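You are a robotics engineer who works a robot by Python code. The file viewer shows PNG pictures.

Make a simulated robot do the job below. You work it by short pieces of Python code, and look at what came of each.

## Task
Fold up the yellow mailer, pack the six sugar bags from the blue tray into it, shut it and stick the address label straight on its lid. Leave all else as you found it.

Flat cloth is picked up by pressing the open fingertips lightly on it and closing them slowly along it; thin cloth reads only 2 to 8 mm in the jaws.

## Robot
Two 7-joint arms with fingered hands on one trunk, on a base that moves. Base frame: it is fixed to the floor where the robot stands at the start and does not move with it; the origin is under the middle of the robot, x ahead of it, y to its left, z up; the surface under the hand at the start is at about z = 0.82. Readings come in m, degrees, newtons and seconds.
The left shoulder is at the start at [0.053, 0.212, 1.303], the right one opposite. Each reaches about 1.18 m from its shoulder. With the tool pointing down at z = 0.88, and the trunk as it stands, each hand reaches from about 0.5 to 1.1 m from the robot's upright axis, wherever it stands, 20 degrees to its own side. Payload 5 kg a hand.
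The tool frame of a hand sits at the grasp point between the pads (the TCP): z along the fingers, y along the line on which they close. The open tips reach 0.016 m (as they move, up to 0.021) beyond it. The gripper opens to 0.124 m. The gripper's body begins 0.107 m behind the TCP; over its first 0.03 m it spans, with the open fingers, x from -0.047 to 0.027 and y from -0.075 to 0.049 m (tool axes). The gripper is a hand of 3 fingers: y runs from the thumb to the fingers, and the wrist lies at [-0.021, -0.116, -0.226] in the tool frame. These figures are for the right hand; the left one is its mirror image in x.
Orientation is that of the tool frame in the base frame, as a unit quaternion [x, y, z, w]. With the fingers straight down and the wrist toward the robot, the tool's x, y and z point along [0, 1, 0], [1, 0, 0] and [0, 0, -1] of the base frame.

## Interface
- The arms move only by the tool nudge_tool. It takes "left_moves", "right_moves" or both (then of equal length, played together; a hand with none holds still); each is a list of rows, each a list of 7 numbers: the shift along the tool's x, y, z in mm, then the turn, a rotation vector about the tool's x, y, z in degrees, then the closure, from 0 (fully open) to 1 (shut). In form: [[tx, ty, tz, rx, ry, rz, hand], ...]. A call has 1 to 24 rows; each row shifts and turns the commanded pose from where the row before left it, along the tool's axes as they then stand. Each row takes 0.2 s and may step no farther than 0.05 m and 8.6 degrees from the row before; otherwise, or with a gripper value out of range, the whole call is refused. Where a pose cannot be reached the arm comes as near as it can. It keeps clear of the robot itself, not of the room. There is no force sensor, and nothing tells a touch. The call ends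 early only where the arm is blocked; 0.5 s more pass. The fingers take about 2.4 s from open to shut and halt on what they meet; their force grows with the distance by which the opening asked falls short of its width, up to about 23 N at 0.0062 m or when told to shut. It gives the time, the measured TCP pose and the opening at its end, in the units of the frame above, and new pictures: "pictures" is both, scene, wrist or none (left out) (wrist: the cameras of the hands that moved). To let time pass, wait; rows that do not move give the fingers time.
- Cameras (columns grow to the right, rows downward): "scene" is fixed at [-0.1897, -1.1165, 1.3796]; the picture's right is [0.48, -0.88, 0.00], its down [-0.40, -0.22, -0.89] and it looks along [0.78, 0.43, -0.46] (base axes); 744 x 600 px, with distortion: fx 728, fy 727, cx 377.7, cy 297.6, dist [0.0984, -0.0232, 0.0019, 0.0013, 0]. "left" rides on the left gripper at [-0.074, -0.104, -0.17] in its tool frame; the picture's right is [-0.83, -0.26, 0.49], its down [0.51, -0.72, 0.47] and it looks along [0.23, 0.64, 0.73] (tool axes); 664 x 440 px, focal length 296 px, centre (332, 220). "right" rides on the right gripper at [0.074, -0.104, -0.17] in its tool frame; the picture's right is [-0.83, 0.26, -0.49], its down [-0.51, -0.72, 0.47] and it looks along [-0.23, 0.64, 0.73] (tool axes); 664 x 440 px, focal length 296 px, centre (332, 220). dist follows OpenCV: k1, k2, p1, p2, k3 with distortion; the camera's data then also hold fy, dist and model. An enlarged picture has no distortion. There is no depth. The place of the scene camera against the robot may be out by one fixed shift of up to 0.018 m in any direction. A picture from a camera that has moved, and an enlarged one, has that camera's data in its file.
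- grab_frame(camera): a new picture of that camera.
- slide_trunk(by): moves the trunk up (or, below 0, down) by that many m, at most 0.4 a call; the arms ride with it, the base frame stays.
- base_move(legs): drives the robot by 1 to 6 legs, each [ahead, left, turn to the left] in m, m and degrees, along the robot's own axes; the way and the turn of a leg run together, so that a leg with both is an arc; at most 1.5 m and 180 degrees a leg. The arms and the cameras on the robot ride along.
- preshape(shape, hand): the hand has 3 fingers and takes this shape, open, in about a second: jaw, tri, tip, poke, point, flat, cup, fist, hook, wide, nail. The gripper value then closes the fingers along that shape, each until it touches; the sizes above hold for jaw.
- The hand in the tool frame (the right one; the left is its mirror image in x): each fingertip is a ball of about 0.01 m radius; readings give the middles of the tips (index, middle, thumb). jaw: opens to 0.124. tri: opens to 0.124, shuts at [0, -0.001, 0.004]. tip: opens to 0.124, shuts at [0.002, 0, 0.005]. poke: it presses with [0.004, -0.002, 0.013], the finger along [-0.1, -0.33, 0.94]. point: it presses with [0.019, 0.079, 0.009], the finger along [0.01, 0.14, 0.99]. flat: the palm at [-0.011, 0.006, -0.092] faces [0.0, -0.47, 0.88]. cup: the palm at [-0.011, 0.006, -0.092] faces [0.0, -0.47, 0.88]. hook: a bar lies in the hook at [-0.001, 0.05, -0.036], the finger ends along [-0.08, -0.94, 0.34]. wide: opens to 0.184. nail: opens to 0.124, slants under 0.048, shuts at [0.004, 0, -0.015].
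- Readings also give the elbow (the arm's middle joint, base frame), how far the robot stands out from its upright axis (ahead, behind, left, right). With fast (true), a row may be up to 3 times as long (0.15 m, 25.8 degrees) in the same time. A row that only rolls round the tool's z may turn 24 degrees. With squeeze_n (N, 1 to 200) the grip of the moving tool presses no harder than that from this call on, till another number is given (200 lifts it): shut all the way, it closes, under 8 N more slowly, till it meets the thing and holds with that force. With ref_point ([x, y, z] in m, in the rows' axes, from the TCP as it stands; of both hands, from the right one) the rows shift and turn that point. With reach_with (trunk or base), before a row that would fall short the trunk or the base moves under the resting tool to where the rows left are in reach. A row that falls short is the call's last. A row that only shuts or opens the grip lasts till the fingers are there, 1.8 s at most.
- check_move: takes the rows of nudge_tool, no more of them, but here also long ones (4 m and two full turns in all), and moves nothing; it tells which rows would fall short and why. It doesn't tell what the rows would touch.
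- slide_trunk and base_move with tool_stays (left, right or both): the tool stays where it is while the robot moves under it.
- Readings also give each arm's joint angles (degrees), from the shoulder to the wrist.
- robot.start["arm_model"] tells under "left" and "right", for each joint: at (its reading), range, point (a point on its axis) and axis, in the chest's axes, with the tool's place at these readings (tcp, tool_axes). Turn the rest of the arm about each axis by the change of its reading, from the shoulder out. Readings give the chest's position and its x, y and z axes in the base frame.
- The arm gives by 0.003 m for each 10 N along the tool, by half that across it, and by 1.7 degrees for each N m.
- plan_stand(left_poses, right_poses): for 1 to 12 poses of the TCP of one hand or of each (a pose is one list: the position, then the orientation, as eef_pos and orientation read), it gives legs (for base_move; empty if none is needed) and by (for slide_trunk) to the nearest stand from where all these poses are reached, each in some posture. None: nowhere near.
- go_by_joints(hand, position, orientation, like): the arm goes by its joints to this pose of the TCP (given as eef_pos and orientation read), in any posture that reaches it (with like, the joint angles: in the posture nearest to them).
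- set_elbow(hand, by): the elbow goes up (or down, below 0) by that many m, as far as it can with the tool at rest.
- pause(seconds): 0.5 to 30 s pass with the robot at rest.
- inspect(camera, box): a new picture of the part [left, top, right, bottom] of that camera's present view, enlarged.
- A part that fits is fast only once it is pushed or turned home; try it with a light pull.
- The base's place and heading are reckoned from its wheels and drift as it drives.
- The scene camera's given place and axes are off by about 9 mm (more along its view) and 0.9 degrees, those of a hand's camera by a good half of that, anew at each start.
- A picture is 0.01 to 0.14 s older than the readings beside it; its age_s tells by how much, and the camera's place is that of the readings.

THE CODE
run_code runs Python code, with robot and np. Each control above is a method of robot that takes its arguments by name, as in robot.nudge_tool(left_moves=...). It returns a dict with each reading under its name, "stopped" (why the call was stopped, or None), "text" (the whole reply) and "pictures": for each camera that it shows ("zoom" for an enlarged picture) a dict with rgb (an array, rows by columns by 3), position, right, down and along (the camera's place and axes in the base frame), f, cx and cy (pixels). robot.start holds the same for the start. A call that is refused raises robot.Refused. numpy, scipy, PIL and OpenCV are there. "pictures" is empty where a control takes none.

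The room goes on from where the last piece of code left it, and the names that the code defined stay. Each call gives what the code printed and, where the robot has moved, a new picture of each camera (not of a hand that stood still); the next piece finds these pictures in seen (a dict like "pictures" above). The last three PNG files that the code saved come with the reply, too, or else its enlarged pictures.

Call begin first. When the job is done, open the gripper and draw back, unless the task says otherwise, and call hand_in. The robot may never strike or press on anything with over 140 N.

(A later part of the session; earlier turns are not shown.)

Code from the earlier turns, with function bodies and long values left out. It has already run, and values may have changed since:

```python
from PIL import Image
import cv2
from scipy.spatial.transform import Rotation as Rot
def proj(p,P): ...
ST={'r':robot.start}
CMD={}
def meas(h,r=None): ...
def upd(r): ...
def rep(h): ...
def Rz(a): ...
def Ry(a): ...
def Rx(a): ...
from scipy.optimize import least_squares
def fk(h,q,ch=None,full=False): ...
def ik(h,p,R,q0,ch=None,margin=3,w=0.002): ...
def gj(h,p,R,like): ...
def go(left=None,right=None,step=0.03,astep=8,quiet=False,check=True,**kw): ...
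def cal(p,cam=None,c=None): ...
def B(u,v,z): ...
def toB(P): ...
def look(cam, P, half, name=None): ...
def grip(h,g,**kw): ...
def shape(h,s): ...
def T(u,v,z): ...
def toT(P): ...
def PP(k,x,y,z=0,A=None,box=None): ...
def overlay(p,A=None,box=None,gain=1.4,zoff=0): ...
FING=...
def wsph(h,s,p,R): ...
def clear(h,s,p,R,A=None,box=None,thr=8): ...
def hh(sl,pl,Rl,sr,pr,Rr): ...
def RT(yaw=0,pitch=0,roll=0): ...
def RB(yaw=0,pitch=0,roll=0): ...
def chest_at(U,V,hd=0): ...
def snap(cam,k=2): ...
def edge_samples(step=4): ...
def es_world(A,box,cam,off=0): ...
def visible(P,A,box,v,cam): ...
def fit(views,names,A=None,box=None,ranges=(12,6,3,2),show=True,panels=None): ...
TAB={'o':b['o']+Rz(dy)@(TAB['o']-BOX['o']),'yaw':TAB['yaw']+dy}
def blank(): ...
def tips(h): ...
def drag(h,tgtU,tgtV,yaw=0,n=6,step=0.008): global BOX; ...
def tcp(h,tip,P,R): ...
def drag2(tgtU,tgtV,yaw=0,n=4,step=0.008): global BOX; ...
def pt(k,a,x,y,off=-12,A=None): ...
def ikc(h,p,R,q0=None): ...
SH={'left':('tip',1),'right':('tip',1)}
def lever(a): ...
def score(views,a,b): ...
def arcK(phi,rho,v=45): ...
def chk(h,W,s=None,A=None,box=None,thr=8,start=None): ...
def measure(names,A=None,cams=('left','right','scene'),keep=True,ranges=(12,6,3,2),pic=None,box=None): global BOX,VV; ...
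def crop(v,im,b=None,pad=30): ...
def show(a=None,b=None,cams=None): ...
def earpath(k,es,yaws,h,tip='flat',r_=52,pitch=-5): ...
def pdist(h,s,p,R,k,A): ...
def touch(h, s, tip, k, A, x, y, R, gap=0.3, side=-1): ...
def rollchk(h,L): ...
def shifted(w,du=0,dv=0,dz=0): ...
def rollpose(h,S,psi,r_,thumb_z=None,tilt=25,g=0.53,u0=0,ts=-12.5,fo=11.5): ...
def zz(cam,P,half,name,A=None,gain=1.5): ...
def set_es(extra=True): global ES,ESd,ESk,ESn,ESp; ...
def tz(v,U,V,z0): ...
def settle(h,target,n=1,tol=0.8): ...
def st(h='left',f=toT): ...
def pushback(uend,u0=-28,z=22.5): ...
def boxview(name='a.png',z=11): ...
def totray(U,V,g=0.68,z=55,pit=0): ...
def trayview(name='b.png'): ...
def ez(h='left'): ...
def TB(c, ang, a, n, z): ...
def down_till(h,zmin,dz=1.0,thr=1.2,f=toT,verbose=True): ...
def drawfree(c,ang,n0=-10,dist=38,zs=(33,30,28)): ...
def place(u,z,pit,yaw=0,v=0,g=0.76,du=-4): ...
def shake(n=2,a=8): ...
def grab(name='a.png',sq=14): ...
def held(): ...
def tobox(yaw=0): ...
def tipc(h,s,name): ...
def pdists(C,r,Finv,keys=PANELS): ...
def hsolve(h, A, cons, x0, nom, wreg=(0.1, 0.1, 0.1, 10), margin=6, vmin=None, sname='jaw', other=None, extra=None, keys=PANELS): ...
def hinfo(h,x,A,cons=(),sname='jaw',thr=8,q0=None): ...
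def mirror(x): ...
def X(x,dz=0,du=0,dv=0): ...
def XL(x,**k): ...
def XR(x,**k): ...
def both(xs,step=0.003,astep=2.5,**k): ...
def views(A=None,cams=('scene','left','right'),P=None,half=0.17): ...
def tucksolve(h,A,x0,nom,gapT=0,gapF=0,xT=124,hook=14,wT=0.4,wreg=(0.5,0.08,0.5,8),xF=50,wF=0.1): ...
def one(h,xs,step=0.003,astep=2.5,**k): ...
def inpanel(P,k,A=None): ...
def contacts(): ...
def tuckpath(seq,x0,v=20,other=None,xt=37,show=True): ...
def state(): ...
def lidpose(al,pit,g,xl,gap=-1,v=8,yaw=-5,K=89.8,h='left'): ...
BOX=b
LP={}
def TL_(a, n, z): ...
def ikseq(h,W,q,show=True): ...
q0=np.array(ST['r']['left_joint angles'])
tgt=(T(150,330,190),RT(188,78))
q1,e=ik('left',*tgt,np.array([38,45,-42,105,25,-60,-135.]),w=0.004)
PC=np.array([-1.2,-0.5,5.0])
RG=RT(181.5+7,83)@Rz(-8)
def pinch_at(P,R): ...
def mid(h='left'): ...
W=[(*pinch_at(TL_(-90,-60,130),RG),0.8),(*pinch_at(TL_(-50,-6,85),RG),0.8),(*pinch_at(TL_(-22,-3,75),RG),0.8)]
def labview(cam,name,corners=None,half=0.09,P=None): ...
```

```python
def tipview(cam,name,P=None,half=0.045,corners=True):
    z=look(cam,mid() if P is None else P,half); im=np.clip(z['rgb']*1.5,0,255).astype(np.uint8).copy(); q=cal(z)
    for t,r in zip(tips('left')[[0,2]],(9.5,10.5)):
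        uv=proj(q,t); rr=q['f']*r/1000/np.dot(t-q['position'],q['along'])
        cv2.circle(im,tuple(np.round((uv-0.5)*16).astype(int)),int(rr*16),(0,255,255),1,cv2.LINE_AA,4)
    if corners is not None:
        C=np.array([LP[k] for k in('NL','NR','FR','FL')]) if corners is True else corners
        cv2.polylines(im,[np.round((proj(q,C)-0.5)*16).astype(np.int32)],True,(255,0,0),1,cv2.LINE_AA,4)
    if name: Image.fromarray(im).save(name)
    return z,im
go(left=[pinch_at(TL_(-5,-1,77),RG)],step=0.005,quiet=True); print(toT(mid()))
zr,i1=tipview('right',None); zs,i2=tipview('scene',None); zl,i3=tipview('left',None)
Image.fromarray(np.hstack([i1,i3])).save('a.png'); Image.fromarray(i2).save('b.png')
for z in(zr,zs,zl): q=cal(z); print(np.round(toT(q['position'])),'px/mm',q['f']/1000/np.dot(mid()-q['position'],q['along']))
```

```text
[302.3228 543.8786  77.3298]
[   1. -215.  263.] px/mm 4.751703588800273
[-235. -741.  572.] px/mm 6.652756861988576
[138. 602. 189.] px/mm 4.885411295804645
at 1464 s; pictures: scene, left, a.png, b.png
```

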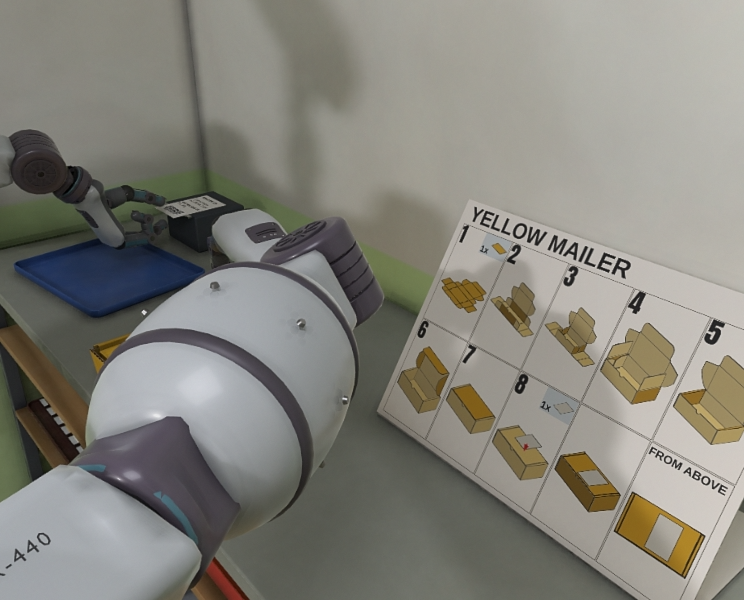

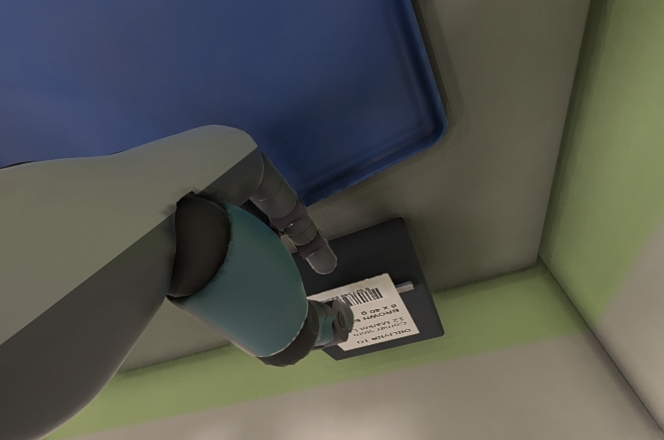

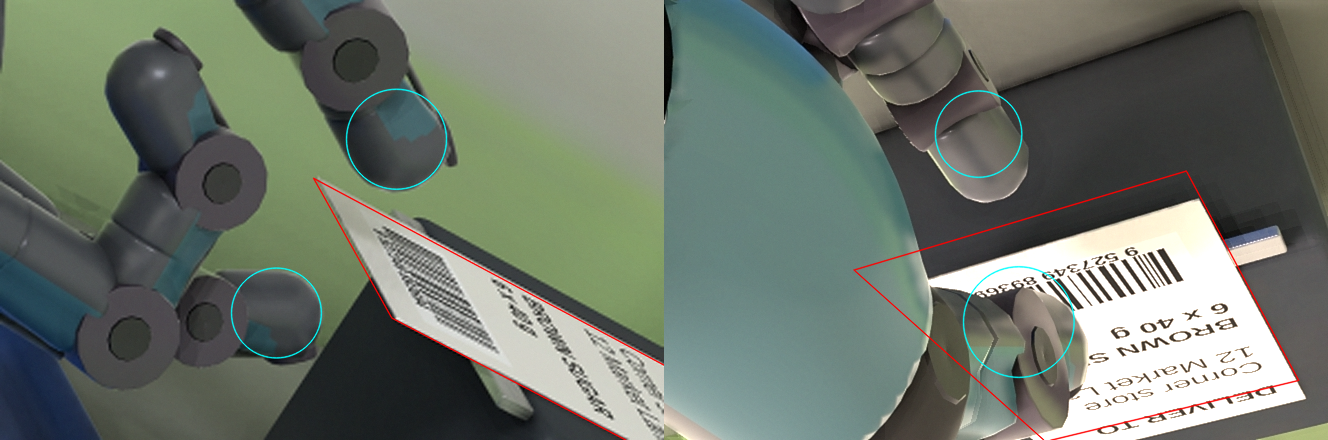

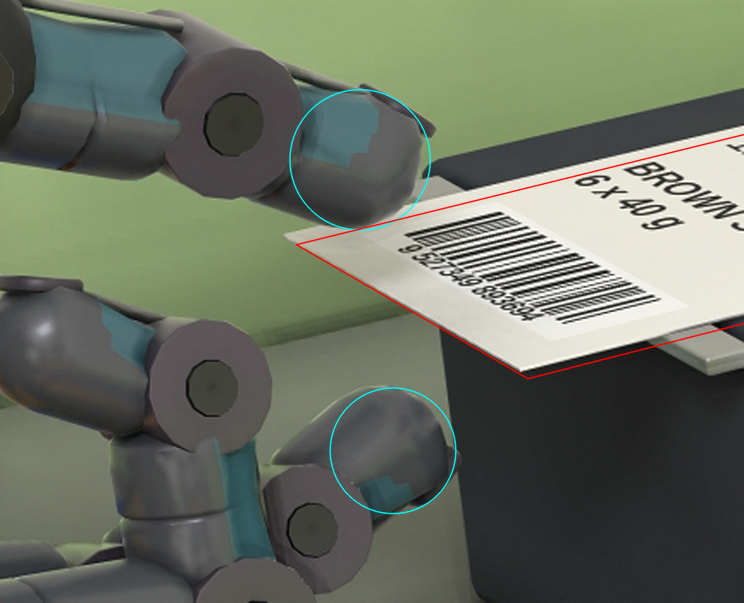

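```python
tg=TL_(11.5,0,75.5)
go(left=[pinch_at(tg,RG)],step=0.004,quiet=True); e=mid()-tg; print(e*1000)
if np.linalg.norm(e)>0.0012: go(left=[(CMD['left'][0]-e,None)],step=0.003,quiet=True)
grip('left',0.93); upd(robot.pause(seconds=0.5)); print(toT(mid()),toT(tips('left')))
def three():
    zr,i1=tipview('right',None); zs,i2=tipview('scene',None); zl,i3=tipview('left',None)
    Image.fromarray(np.hstack([i1,i3])).save('a.png'); Image.fromarray(i2).save('b.png')
three()
```

```text
[-1.4831 -0.346   0.1335]
[320.2497 547.0782  76.366 ] [[319.6339 546.2268  61.654 ]
 [262.1607 524.7013  88.1194]
 [320.8654 547.9296  91.078 ]]
at 1468 s; pictures: scene, left, a.png, b.png
```

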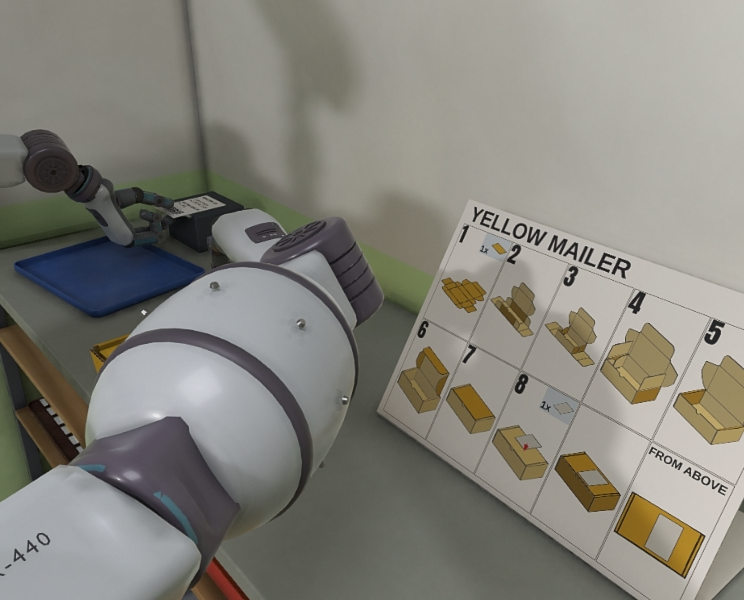

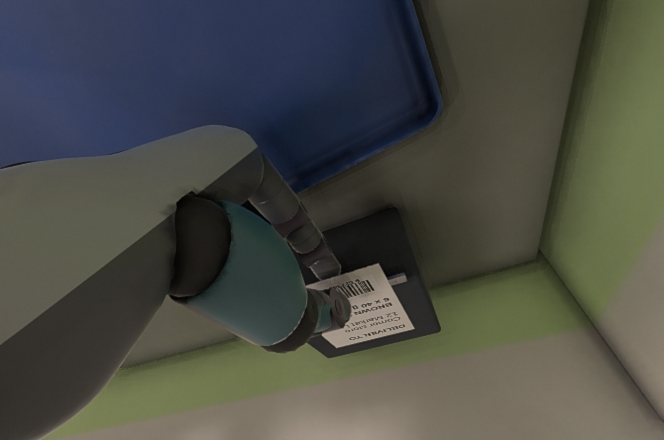

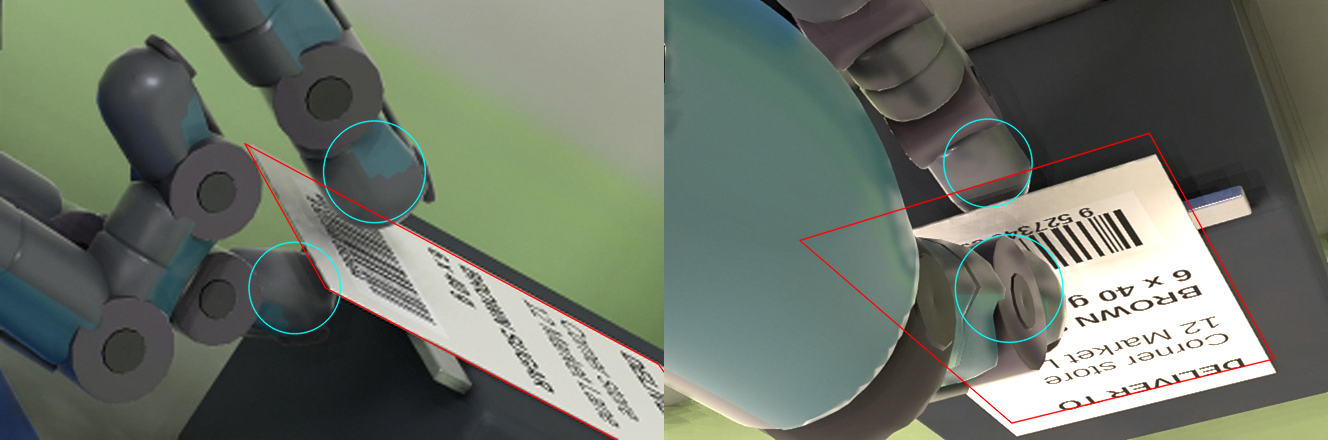

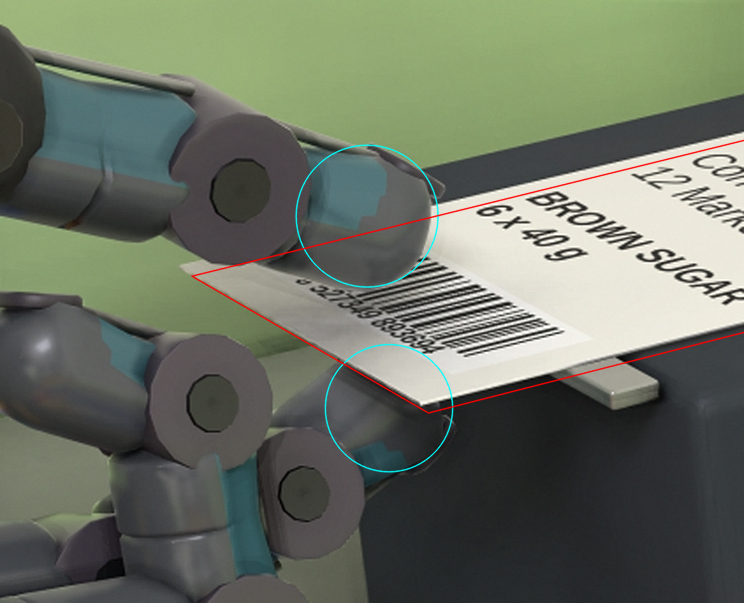

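```python
grip('left',1.0,squeeze_n=10); upd(robot.pause(seconds=1.0)); st()
print(np.round(np.array(ST['r']['left_fingertips'])*1000,1).tolist())
three()
```

```text
left [315.6 544.9  76.1] err [-0.3  0.4  0.4] w 0.0 [[319.3, 548.4, 72.5], [249.5, 522.6, 89.8], [320.9, 547.3, 85.9]]
[[-3.3, 2.6, 4.6], [12.6, -3.6, -69.9], [-0.1, -10.5, 4.4]]
at 1470 s; pictures: scene, left, a.png, b.png
```

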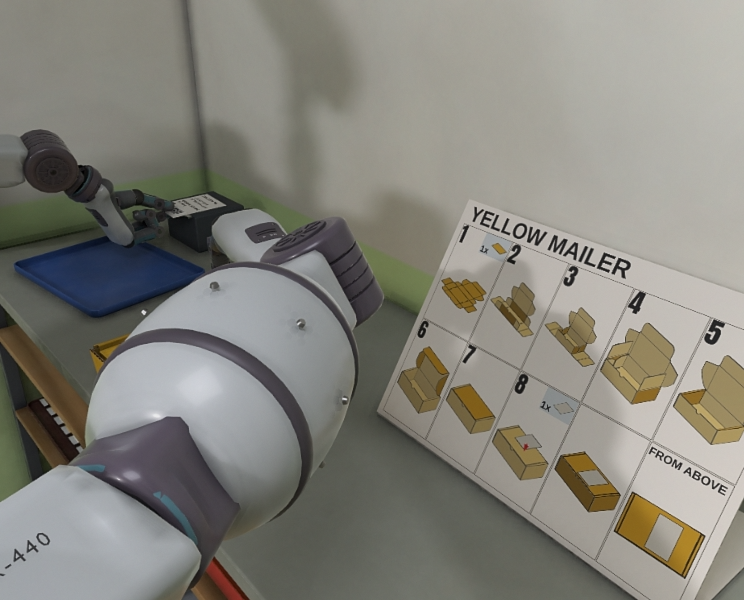

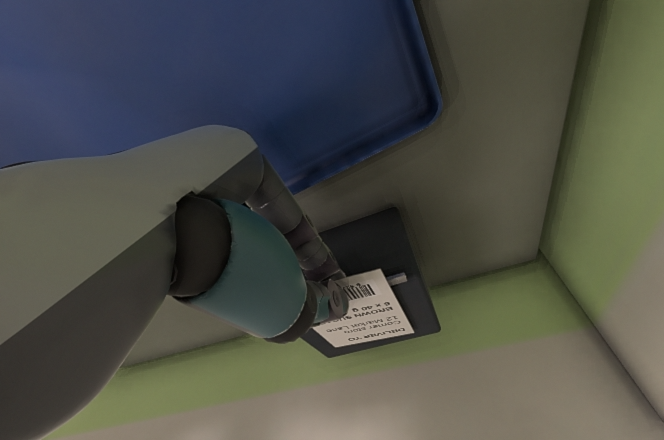

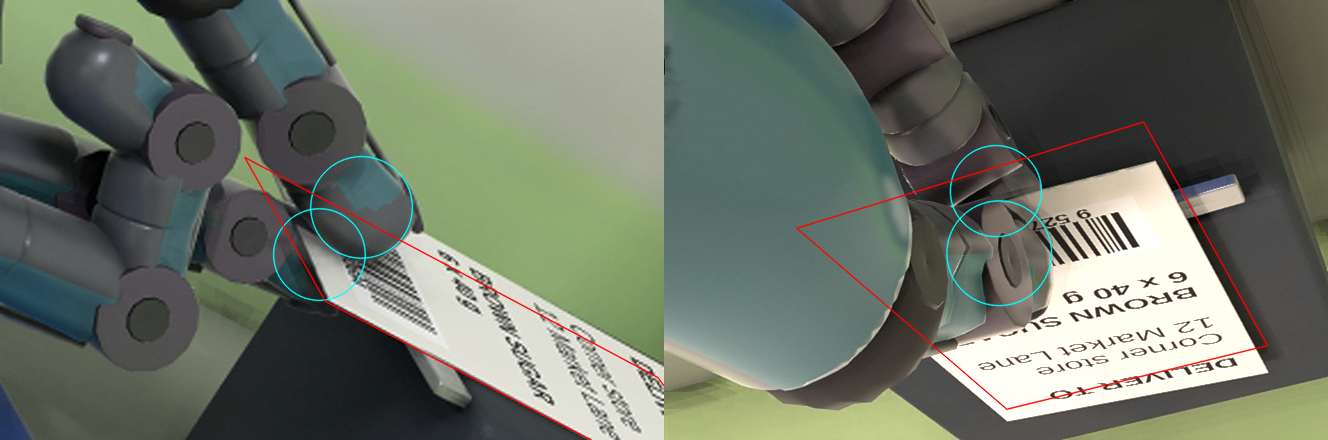

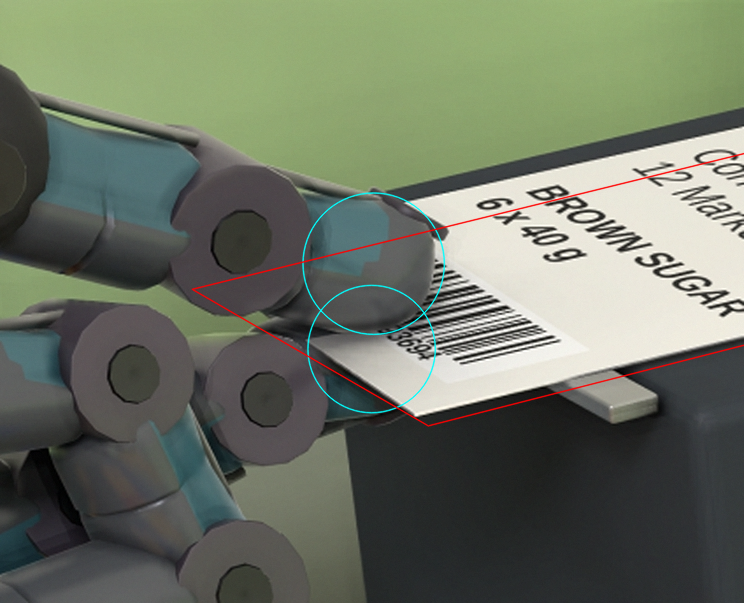

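```python
p0=CMD['left'][0].copy(); ax=TL_(1,0,0)-TL_(0,0,0)
go(left=[(p0-ax*6+[0,0,0.006],None)],step=0.002,quiet=True); st()
z1,i1=tipview('scene',None,P=TL_(35,0,75),half=0.075)
go(left=[(p0-ax*25+[0,0,0.022],None)],step=0.003,quiet=True); st()
z2,i2=tipview('scene',None,P=TL_(35,0,75),half=0.075)
Image.fromarray(np.hstack([i1,i2])).save('a.png')
z1,i1=tipview('right',None,P=TL_(35,0,85),half=0.08); z2,i2=tipview('left',None,P=TL_(20,0,90),half=0.07); Image.fromarray(np.hstack([i1,i2])).save('b.png')
```

```text
left [310.3 544.4  81.7] err [ 0.2 -0.1  0. ] w 0.0 [[314.0, 547.9, 78.1], [242.9, 521.2, 95.1], [315.6, 546.8, 91.5]]
left [291.1 544.4  96.7] err [ 0.2  0.4 -1. ] w 0.0 [[294.7, 549.6, 90.8], [223.8, 521.1, 110.2], [296.5, 546.9, 106.5]]
at 1473 s; pictures: scene, left, a.png, b.png
```

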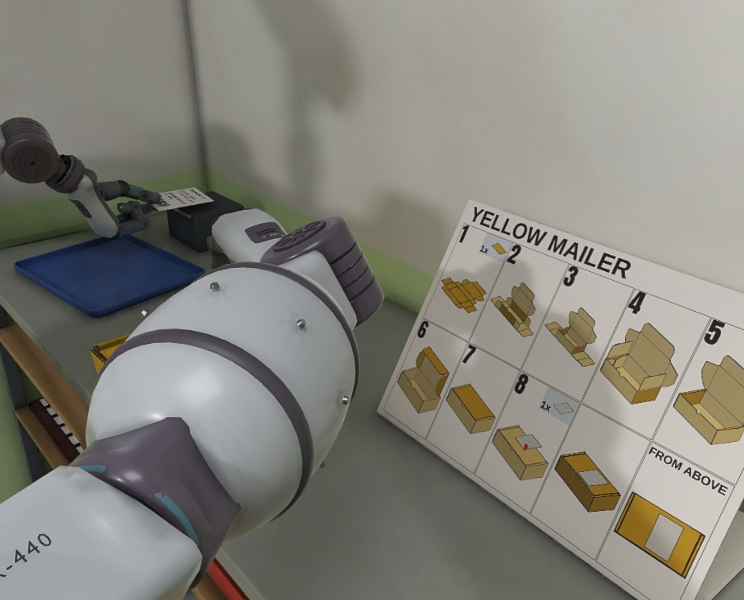

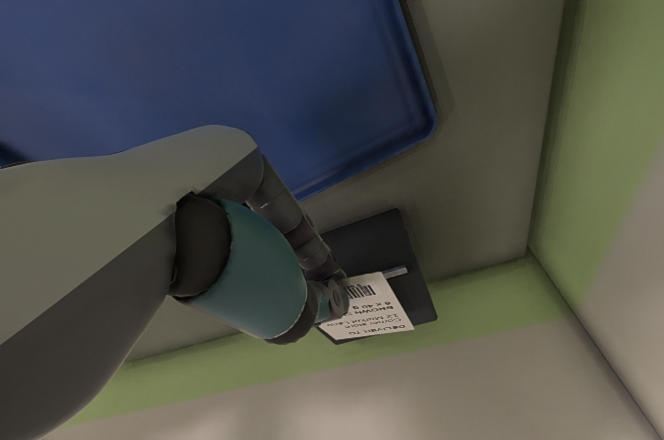

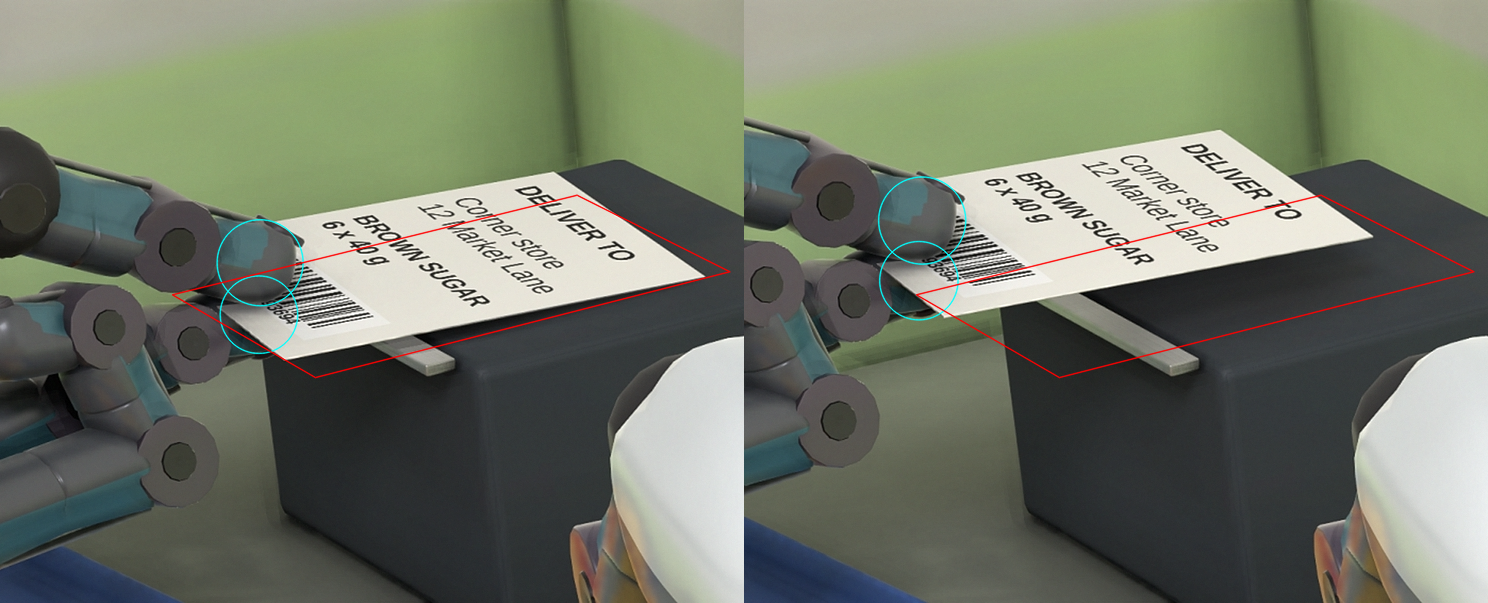

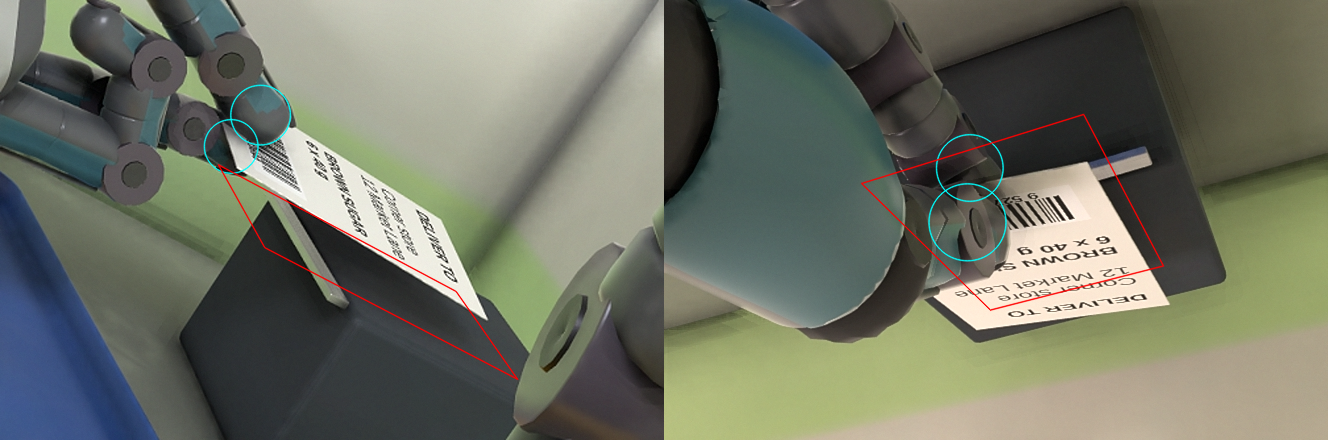

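```python
go(right=[(T(110,-190,190),RT(70,-30))],step=0.025,quiet=True)
RGb=RB(187,83)@Rz(-8)
W=[(T(215,430,115),RG),(T(110,250,130),RG),(B(-62,0,135),RGb)]
ikseq('left',[meas('left')]+W,np.array(ST['r']['left_joint angles']))
ims=[look('left',mid()+[0.04,-0.01,0],0.07)['rgb']]
for w in W:
    go(left=[w],step=0.012,astep=3,quiet=True); print(np.round(toT(ST['r']['left_elbow'])),np.round(np.array(ST['r']['left_fingertips'])*1000,1).tolist()); ims.append(look('left',mid()+[0.04,-0.01,0],0.07)['rgb'])
Image.fromarray(np.vstack([np.hstack(ims[:2]),np.hstack(ims[2:])])).save('a.png'); rep('left')
```

```text
0 0.00 [46, 47, -41, 69, 45, -39, -151] elb [-352, 545, 305] wr [85, 506, 242]
1 0.00 [37, 49, -38, 92, 29, -50, -132] elb [-402, 558, 281] wr [9, 394, 259]
2 0.00 [30, 42, -41, 113, 11, -69, -117] elb [-419, 513, 223] wr [-96, 214, 274]
3 0.00 [31, 21, -54, 117, -7, -88, -111] elb [-384, 356, 147] wr [-177, -13, 279]
[-402.  558.  281.] [[-5.3, 4.6, 5.0], [13.4, -3.0, -71.2], [-0.1, -10.5, 4.4]]
[-419.  519.  226.] [[-5.3, 4.6, 5.0], [13.4, -3.0, -71.2], [-0.1, -10.5, 4.4]]
[-382.  356.  148.] [[-5.3, 4.6, 5.0], [13.4, -3.0, -71.2], [-0.1, -10.5, 4.4]]
left pos [ 0.3474 -0.5228  0.9555] err mm [1.2 1.4 1. ] rot err [-0.2 -0.   0.2] w 0.0 q [31.4, 20.9, -53.9, 116.6, -7.4, -88.1, -110.7]
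at 1487 s; pictures: scene, right, left, a.png
```

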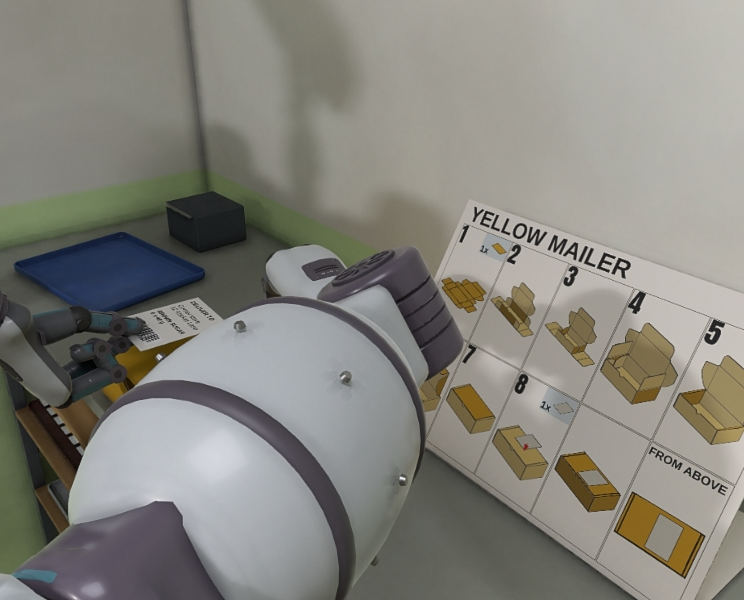

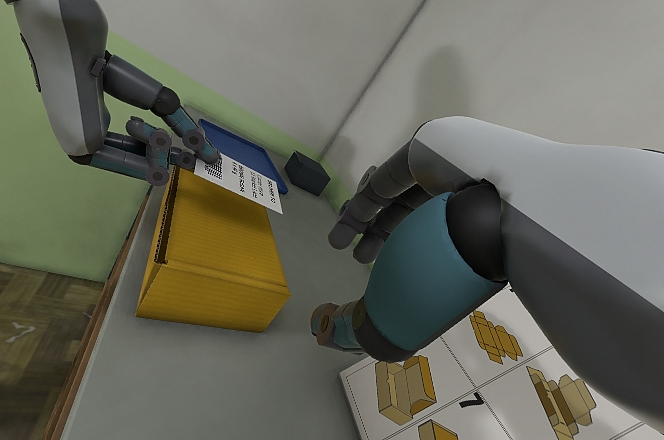

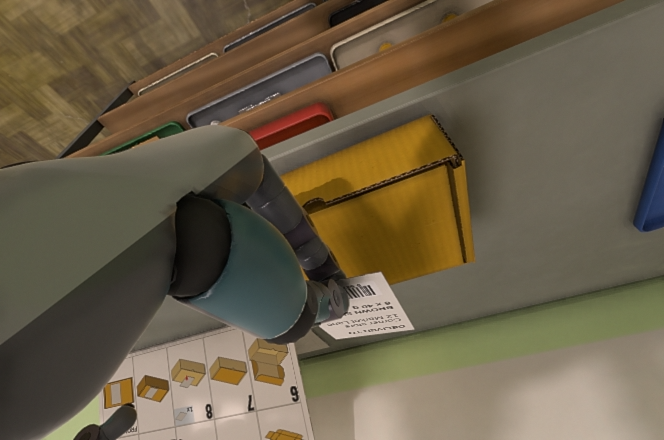

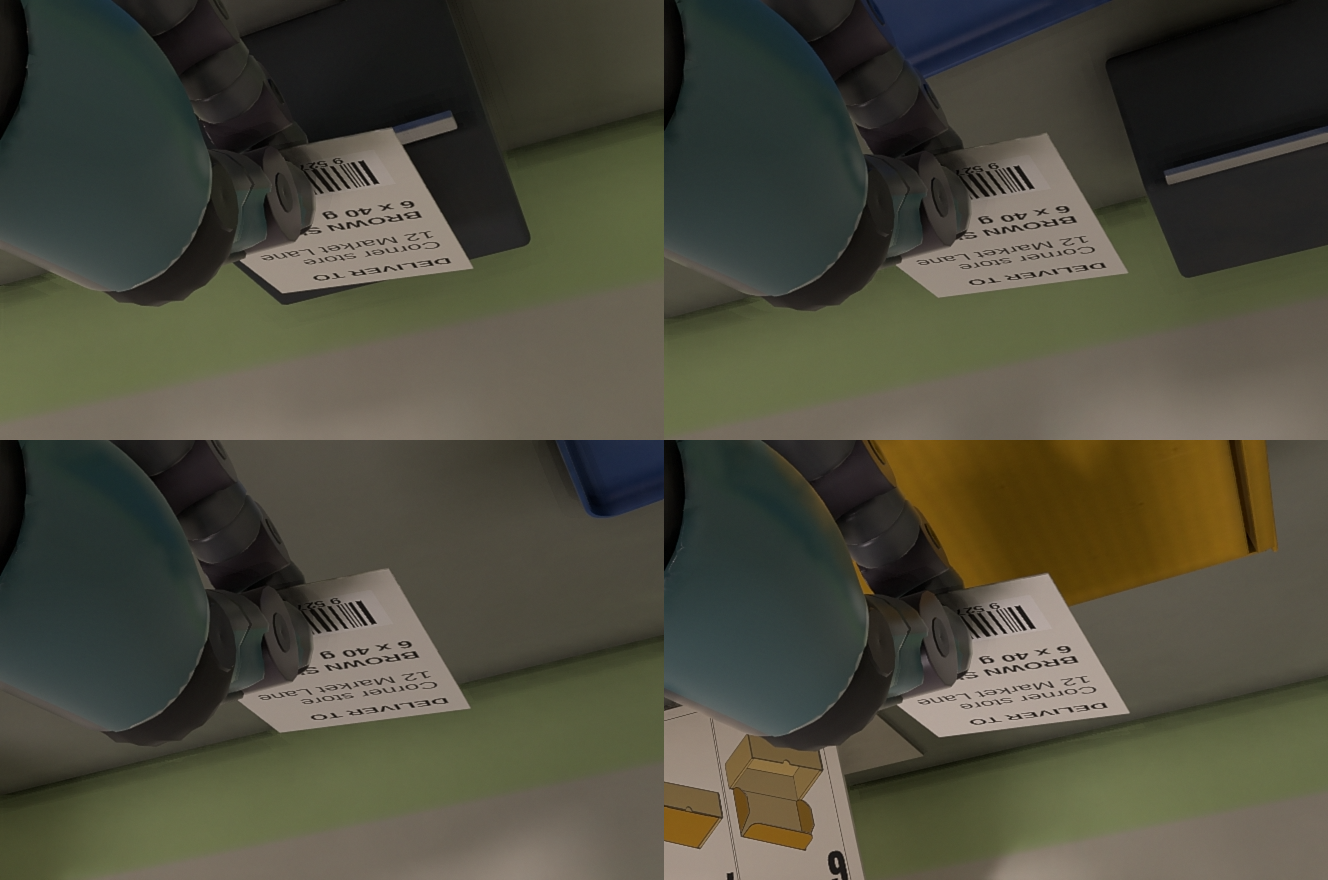

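```python
LW,LL=76.0,114.0
def labM(x):  # centre u,v,z in box frame; yaw,pitch(far end down +),roll(left side up +)
    return B(*x[:3]),Rz(BOX['yaw']+x[3])@Ry(x[4])@Rx(x[5])
LC=np.array([[-LL/2,LW/2,0],[-LL/2,-LW/2,0],[LL/2,-LW/2,0],[LL/2,LW/2,0]])
def labC(x): p,R=labM(x); return p+LC@R.T/1000
def labfit(vs,x0,ranges=(10,5,2.5,1.5),fixed=()):
    E=[];D=[]
    for i in range(4):
        a,b=LC[i],LC[(i+1)%4]; d=(b-a)/np.linalg.norm(b-a)
        for t in np.linspace(0.04,0.96,24): E.append(a+(b-a)*t); D.append(d)
    E=np.array(E);D=np.array(D); O=np.c_[D[:,1],-D[:,0],0*D[:,0]]; O*=np.sign((O*E).sum(1))[:,None]
    x=np.array(x0,float); Q=[cal(v) for v in vs]; G=[np.log(cv2.GaussianBlur(v['rgb'],(0,0),0.8)[...,2].astype(np.float32)+10) for v in vs]
    for rg in ranges:
        p,R=labM(x); P=p+E@R.T/1000; obs=[]
        for v,q,g0 in zip(vs,Q,G):
            uv=proj(q,P); t=proj(q,P+D@R.T/1000)-uv; t/=np.linalg.norm(t,axis=1)[:,None]; n=np.c_[t[:,1],-t[:,0]]
            n*=np.sign(((proj(q,P+O@R.T/1000)-uv)*n).sum(1))[:,None]; sc=q['f']/((P-q['position'])@q['along'])/1000
            s=np.linspace(-1,1,81)*rg; S=uv[:,None]+n[:,None]*(s[None,:,None]*sc[:,None,None])-0.5
            sm=lambda o:(lambda Z:cv2.remap(g0,Z[...,0],Z[...,1],cv2.INTER_LINEAR,borderMode=cv2.BORDER_REPLICATE))((S+n[:,None]*o).astype(np.float32))
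            inner=np.minimum(sm(-1.5),sm(-4)); outer=np.maximum(sm(1.5),np.maximum(sm(4),sm(7)))
            g=np.minimum(sm(-1.5)-sm(1.5),2*(inner-outer))*(1-0.3*np.abs(s)/rg); j=g.argmax(1); ok=(g.max(1)>0.15)&(j>0)&(j<80)
            # hide points behind the hands
            for C,r in v.get('hands',[]):
                dv=P-q['position']; L=np.linalg.norm(dv,axis=1); dv/=L[:,None]; rel=C-q['position']; tt=dv@rel.T; dd=np.sqrt(np.maximum(0,(rel**2).sum(1)[None]-tt**2))
                ok&=~((dd<(r+2)/1000)&(tt<L[:,None]+0.005)&(tt>0.03)).any(1)
            obs.append((ok,uv+n*(s[j]*sc)[:,None],n,sc))
        def f(y):
            p,R=labM(y); P=p+E@R.T/1000
            return np.concatenate([(((proj(q,P)-u)*n).sum(1)/sc)[ok] for q,(ok,u,n,sc) in zip(Q,obs)]+[(y-x0)*np.array([30 if i in fixed else 0.01 for i in range(6)])])
        x=least_squares(f,x,loss='cauchy',f_scale=max(0.5,rg/5)).x
    e=f(x)[:-6]; print('label',np.round(x,1),'n',[int(o[0].sum()) for o in obs],'med %.2f'%np.median(np.abs(e)))
    return x
def lsnap(cam,P,half=0.1):
    z=look(cam,P,half); z['hands']=[wsph(h,SH[h],*meas(h))[:2] for h in('left','right')]; return z
def lshow(vs,x,name='a.png'):
    ims=[]
    for z in vs:
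        im=overlay(z,gain=1.3); cv2.polylines(im,[np.round((proj(cal(z),labC(x))-0.5)*16).astype(np.int32)],True,(255,0,0),1,cv2.LINE_AA,4)
        ims.append(cv2.resize(im,(int(im.shape[1]*440/im.shape[0]),440)) if im.shape[0]!=440 else im)
    rows=[np.hstack(ims[i:i+2]) for i in range(0,len(ims),2)]; w=max(r.shape[1] for r in rows)
    Image.fromarray(np.vstack([np.pad(r,((0,0),(0,w-r.shape[1]),(0,0))) for r in rows])).save(name)
SH['left']=('tip',1.0)
VS=[lsnap('right',B(0,0,110)),lsnap('scene',B(0,0,110))]; VB=[snap('right')]
go(right=[(T(130,-150,190),RT(50,0))],step=0.025,astep=7,quiet=True); VS.append(lsnap('right',B(0,0,110))); VB.append(snap('right'))
m=toB(mid()); print(m)
xl0=labfit(VS,[m[0]+45,m[1],m[2]-3,0,3,9])
a,b=fit(VB,['x','y','yaw','L'],ranges=(6,3,2))
lshow(VS,xl0)
```

```text
[-57.1026   4.8703 138.2406]
label [-13.    5.2 133.8  -1.1   2.2   7.2] n [77, 61, 82] med 0.22
fit n 334 med 0.3 T [88.5 26.7  0. ] yawT 1.3 {} {'L': (96.3, 116)}
at 1488 s; pictures: scene, right, a.png
```

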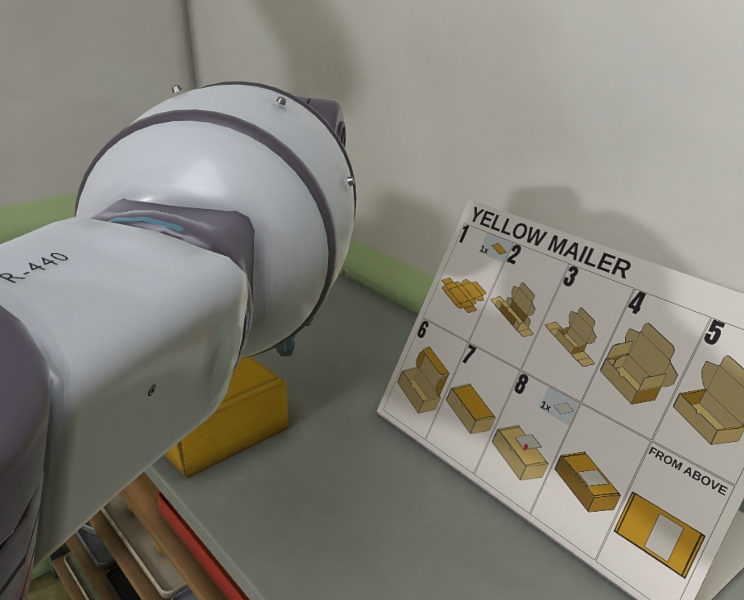

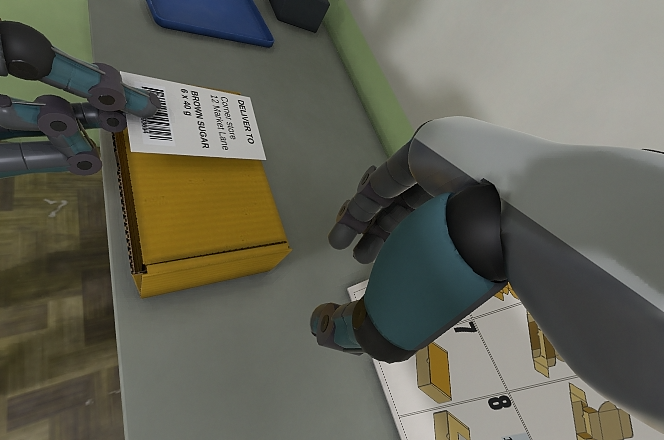

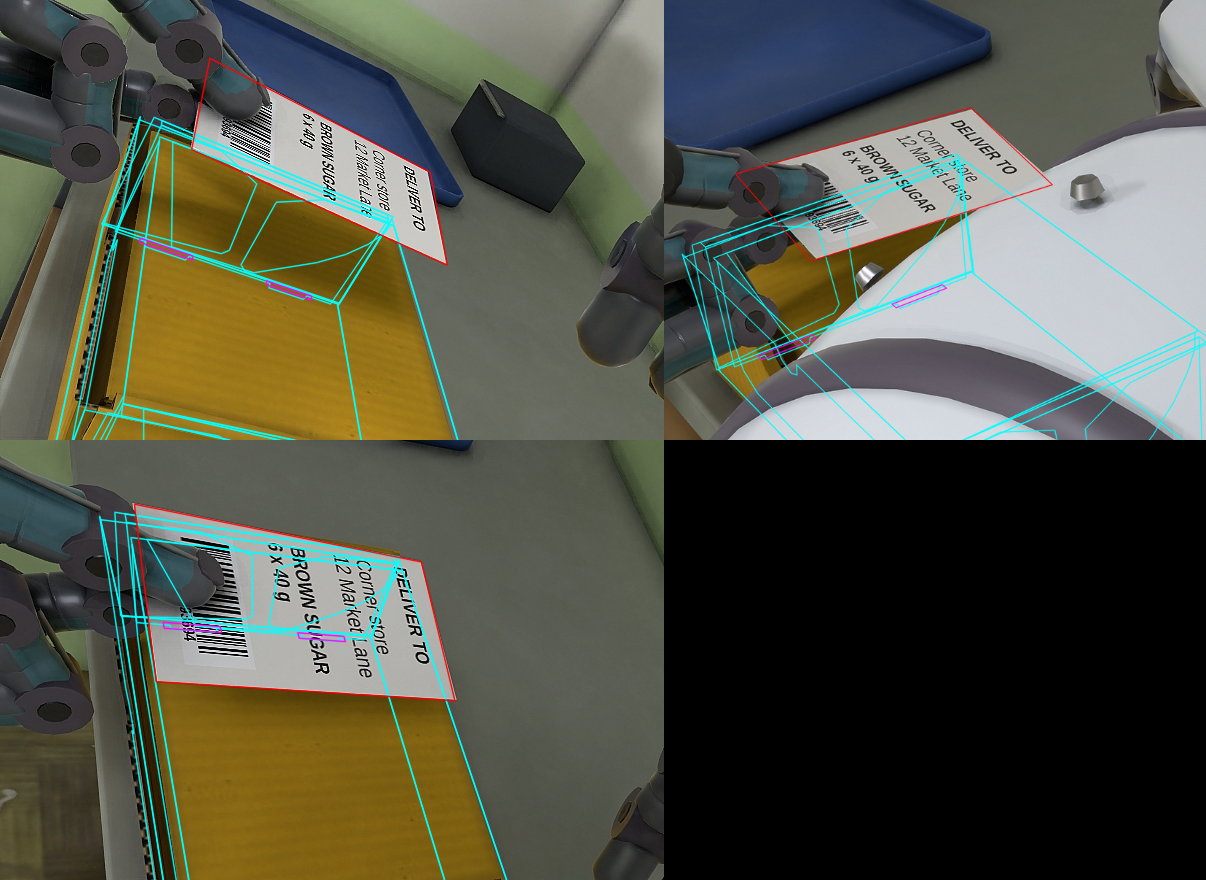

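```python
VB.append(snap('scene'))
a,b=fit(VB,['x','y','yaw','F','K'],ranges=(6,3,2)); a2,b2=fit(VB[:2],['x','y','z','yaw','F','K'],ranges=(6,3,2))
pl,Rl=labM(xl0); ph,Rh=meas('left'); LT=(Rh.T@(pl-ph),Rh.T@Rl); print('label in tool',np.round(LT[0]*1000,1),np.round(np.degrees(Rot.from_matrix(LT[1]).as_rotvec()),1))
BOX={'o':(b['o']+BOX['o'])/2,'yaw':(b['yaw']+BOX['yaw'])/2}; print(toT(BOX['o']),BOX['yaw']-TAB['yaw'])
FING['tipL']=[np.array([[-10,37,-98,11],[-7,20,-41,11],[-6,9,-11,10.5],[-5,4.6,5,10]],float),np.array(FING['tip10'][1],float),np.array([[-5,-38,-118,19],[-4,-36,-88,20],[-3,-39,-59,15],[-1,-22,-19,12],[0,-10.5,4.4,11]],float)]
SH['left']='tipL'
def labpose(th,dz=0,du=0,dv=0,yaw=0,roll=0):
    far=PP('L',135.5/2-LL/2,0,-1.5-0.3)+B(du,dv,dz)-B(0,0,0); R=Rz(BOX['yaw']+yaw)@Ry(th)@Rx(roll); c=far-R@np.array([LL/2,0,0])/1000
    Rt=R@LT[1].T; return (c-Rt@LT[0],Rt)
print(toB(PP('L',10.7,0,-1.5)),toB(PP('L',125,0,-1.5)))
for th in(6,8,10,12,14):
    p,R=labpose(th); print(th,np.round(toB(p),1),clear('left','tipL',p,R,thr=10),ikc('left',p,R))
```

```text
fit n 426 med 0.33 T [91.5 26.7  0. ] yawT 1.11 {} {'F': (81.6, 48), 'K': (92.9, 24)}
fit n 339 med 0.16 T [90.4 25.7  4.9] yawT 1.08 {} {'F': (82.3, 16), 'K': (93.0, 49)}
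label in tool [ 2.5 -3.2 48.7] [ 88.2 -58.2  72.1]
[91.5051 25.8624  0.    ] 1.314349300563613
[59.1641  0.     73.6988] [-55.0908   0.      70.4889]
6 [-45.8  -4.8  86.3] {'F': (-6.3, 'index1'), 'L': (-3.2, 'index1'), 'U': (-3.2, 'index1')} ('ok', [29, 20, -51, 112, -2, -81, -108], [-396, 351, 140])
8 [-45.3  -4.8  90. ] {'F': (-5.9, 'middle0'), 'L': (1.1, 'index1'), 'U': (1.2, 'index1')} ('ok', [30, 20, -50, 112, 0, -83, -109], [-390, 348, 141])
10 [-44.7  -4.8  93.6] {'F': (-3.1, 'middle0'), 'L': (5.5, 'index1'), 'U': (5.5, 'index1')} ('ok', [31, 19, -49, 112, 2, -85, -110], [-385, 344, 143])
12 [-44.   -4.8  97.2] {'F': (0.9, 'middle0'), 'L': (9.4, 'index2'), 'U': (9.8, 'index1')} ('ok', [31, 19, -48, 112, 4, -87, -111], [-379, 340, 144])
14 [-43.1  -4.8 100.8] {'F': (5.3, 'middle0')} ('ok', [32, 18, -48, 111, 6, -89, -111], [-374, 336, 146])
at 1488 s; pictures: 2540_zoom.png, 2541_zoom.png, 2542_zoom.png
```

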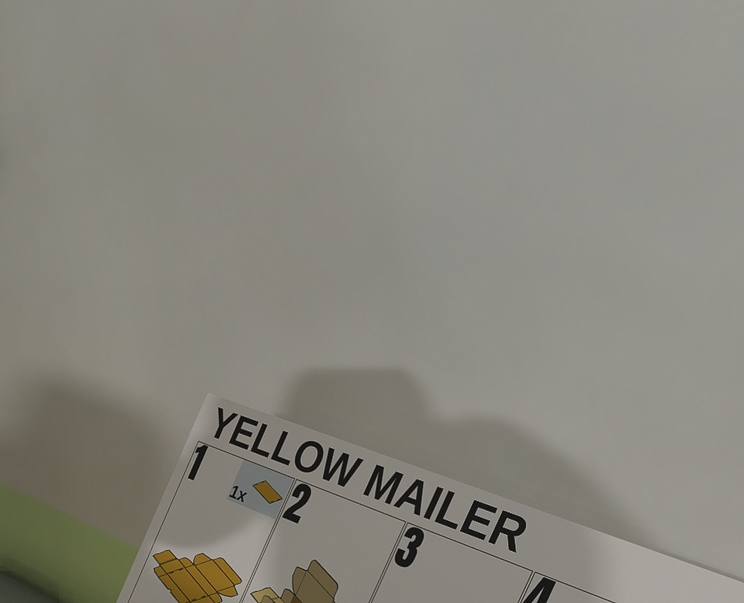

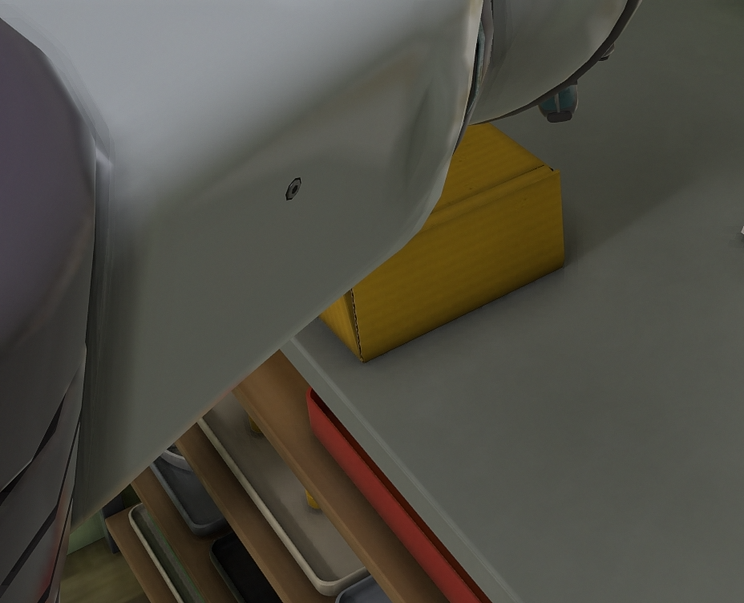

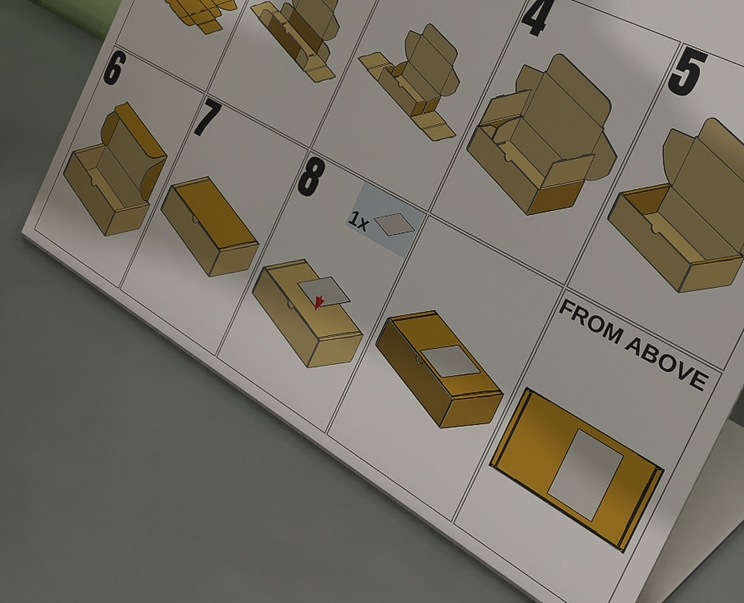

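```python
go(left=[labpose(13,35),labpose(13,12)],step=0.006,astep=2); eL=meas('left')[0]-CMD['left'][0]
def labnow():
    ph,Rh=meas('left'); c=ph+Rh@LT[0]; R=Rz(-BOX['yaw'])@Rh@LT[1]; e=Rot.from_matrix(R).as_euler('ZYX',degrees=True); return np.r_[toB(c),e]
print(np.round(labnow(),1))
VS=[lsnap('right',B(0,0,80),0.12)]; VB=[snap('right')]
go(right=[(B(120,-70,190),RB(75,5))],step=0.025,astep=7,quiet=True); VS.append(lsnap('right',B(0,0,80),0.12)); VB.append(snap('right'))
go(right=[(B(60,-200,110),RB(72,-42))],step=0.025,astep=7,quiet=True); VS.append(lsnap('right',B(0,0,80),0.12)); VB.append(snap('right')); VS.append(lsnap('scene',B(0,0,80),0.12))
xl1=labfit(VS,labnow())
a2,b2=fit(VB,['x','y','z','yaw','F','K'],ranges=(6,3,2))
lshow(VS,xl1)
for i,v in enumerate(VB[:2]): Image.fromarray(np.clip(v['rgb']*1.4,0,255).astype(np.uint8)).save('bc'[i]+'.png')
```

```text
left pos [ 0.362  -0.5322  0.9313] err mm [-0.1  2.1  0.8] rot err [-0.1 -0.2  0. ] w 0.0 q [32.0, 18.1, -47.3, 112.5, 5.5, -89.1, -111.5]
[ 2.8  1.9 99.8  0.  12.8  0. ]
label [  3.8  -1.9 102.4   0.6  13.6   0. ] n [71, 84, 75, 68] med 0.24
fit n 732 med 0.37 T [90.8 25.4  4.4] yawT 0.9 {} {'F': (83.9, 61), 'K': (92.1, 85)}
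at 1495 s; pictures: scene, right, left, a.png, b.png, c.png
```

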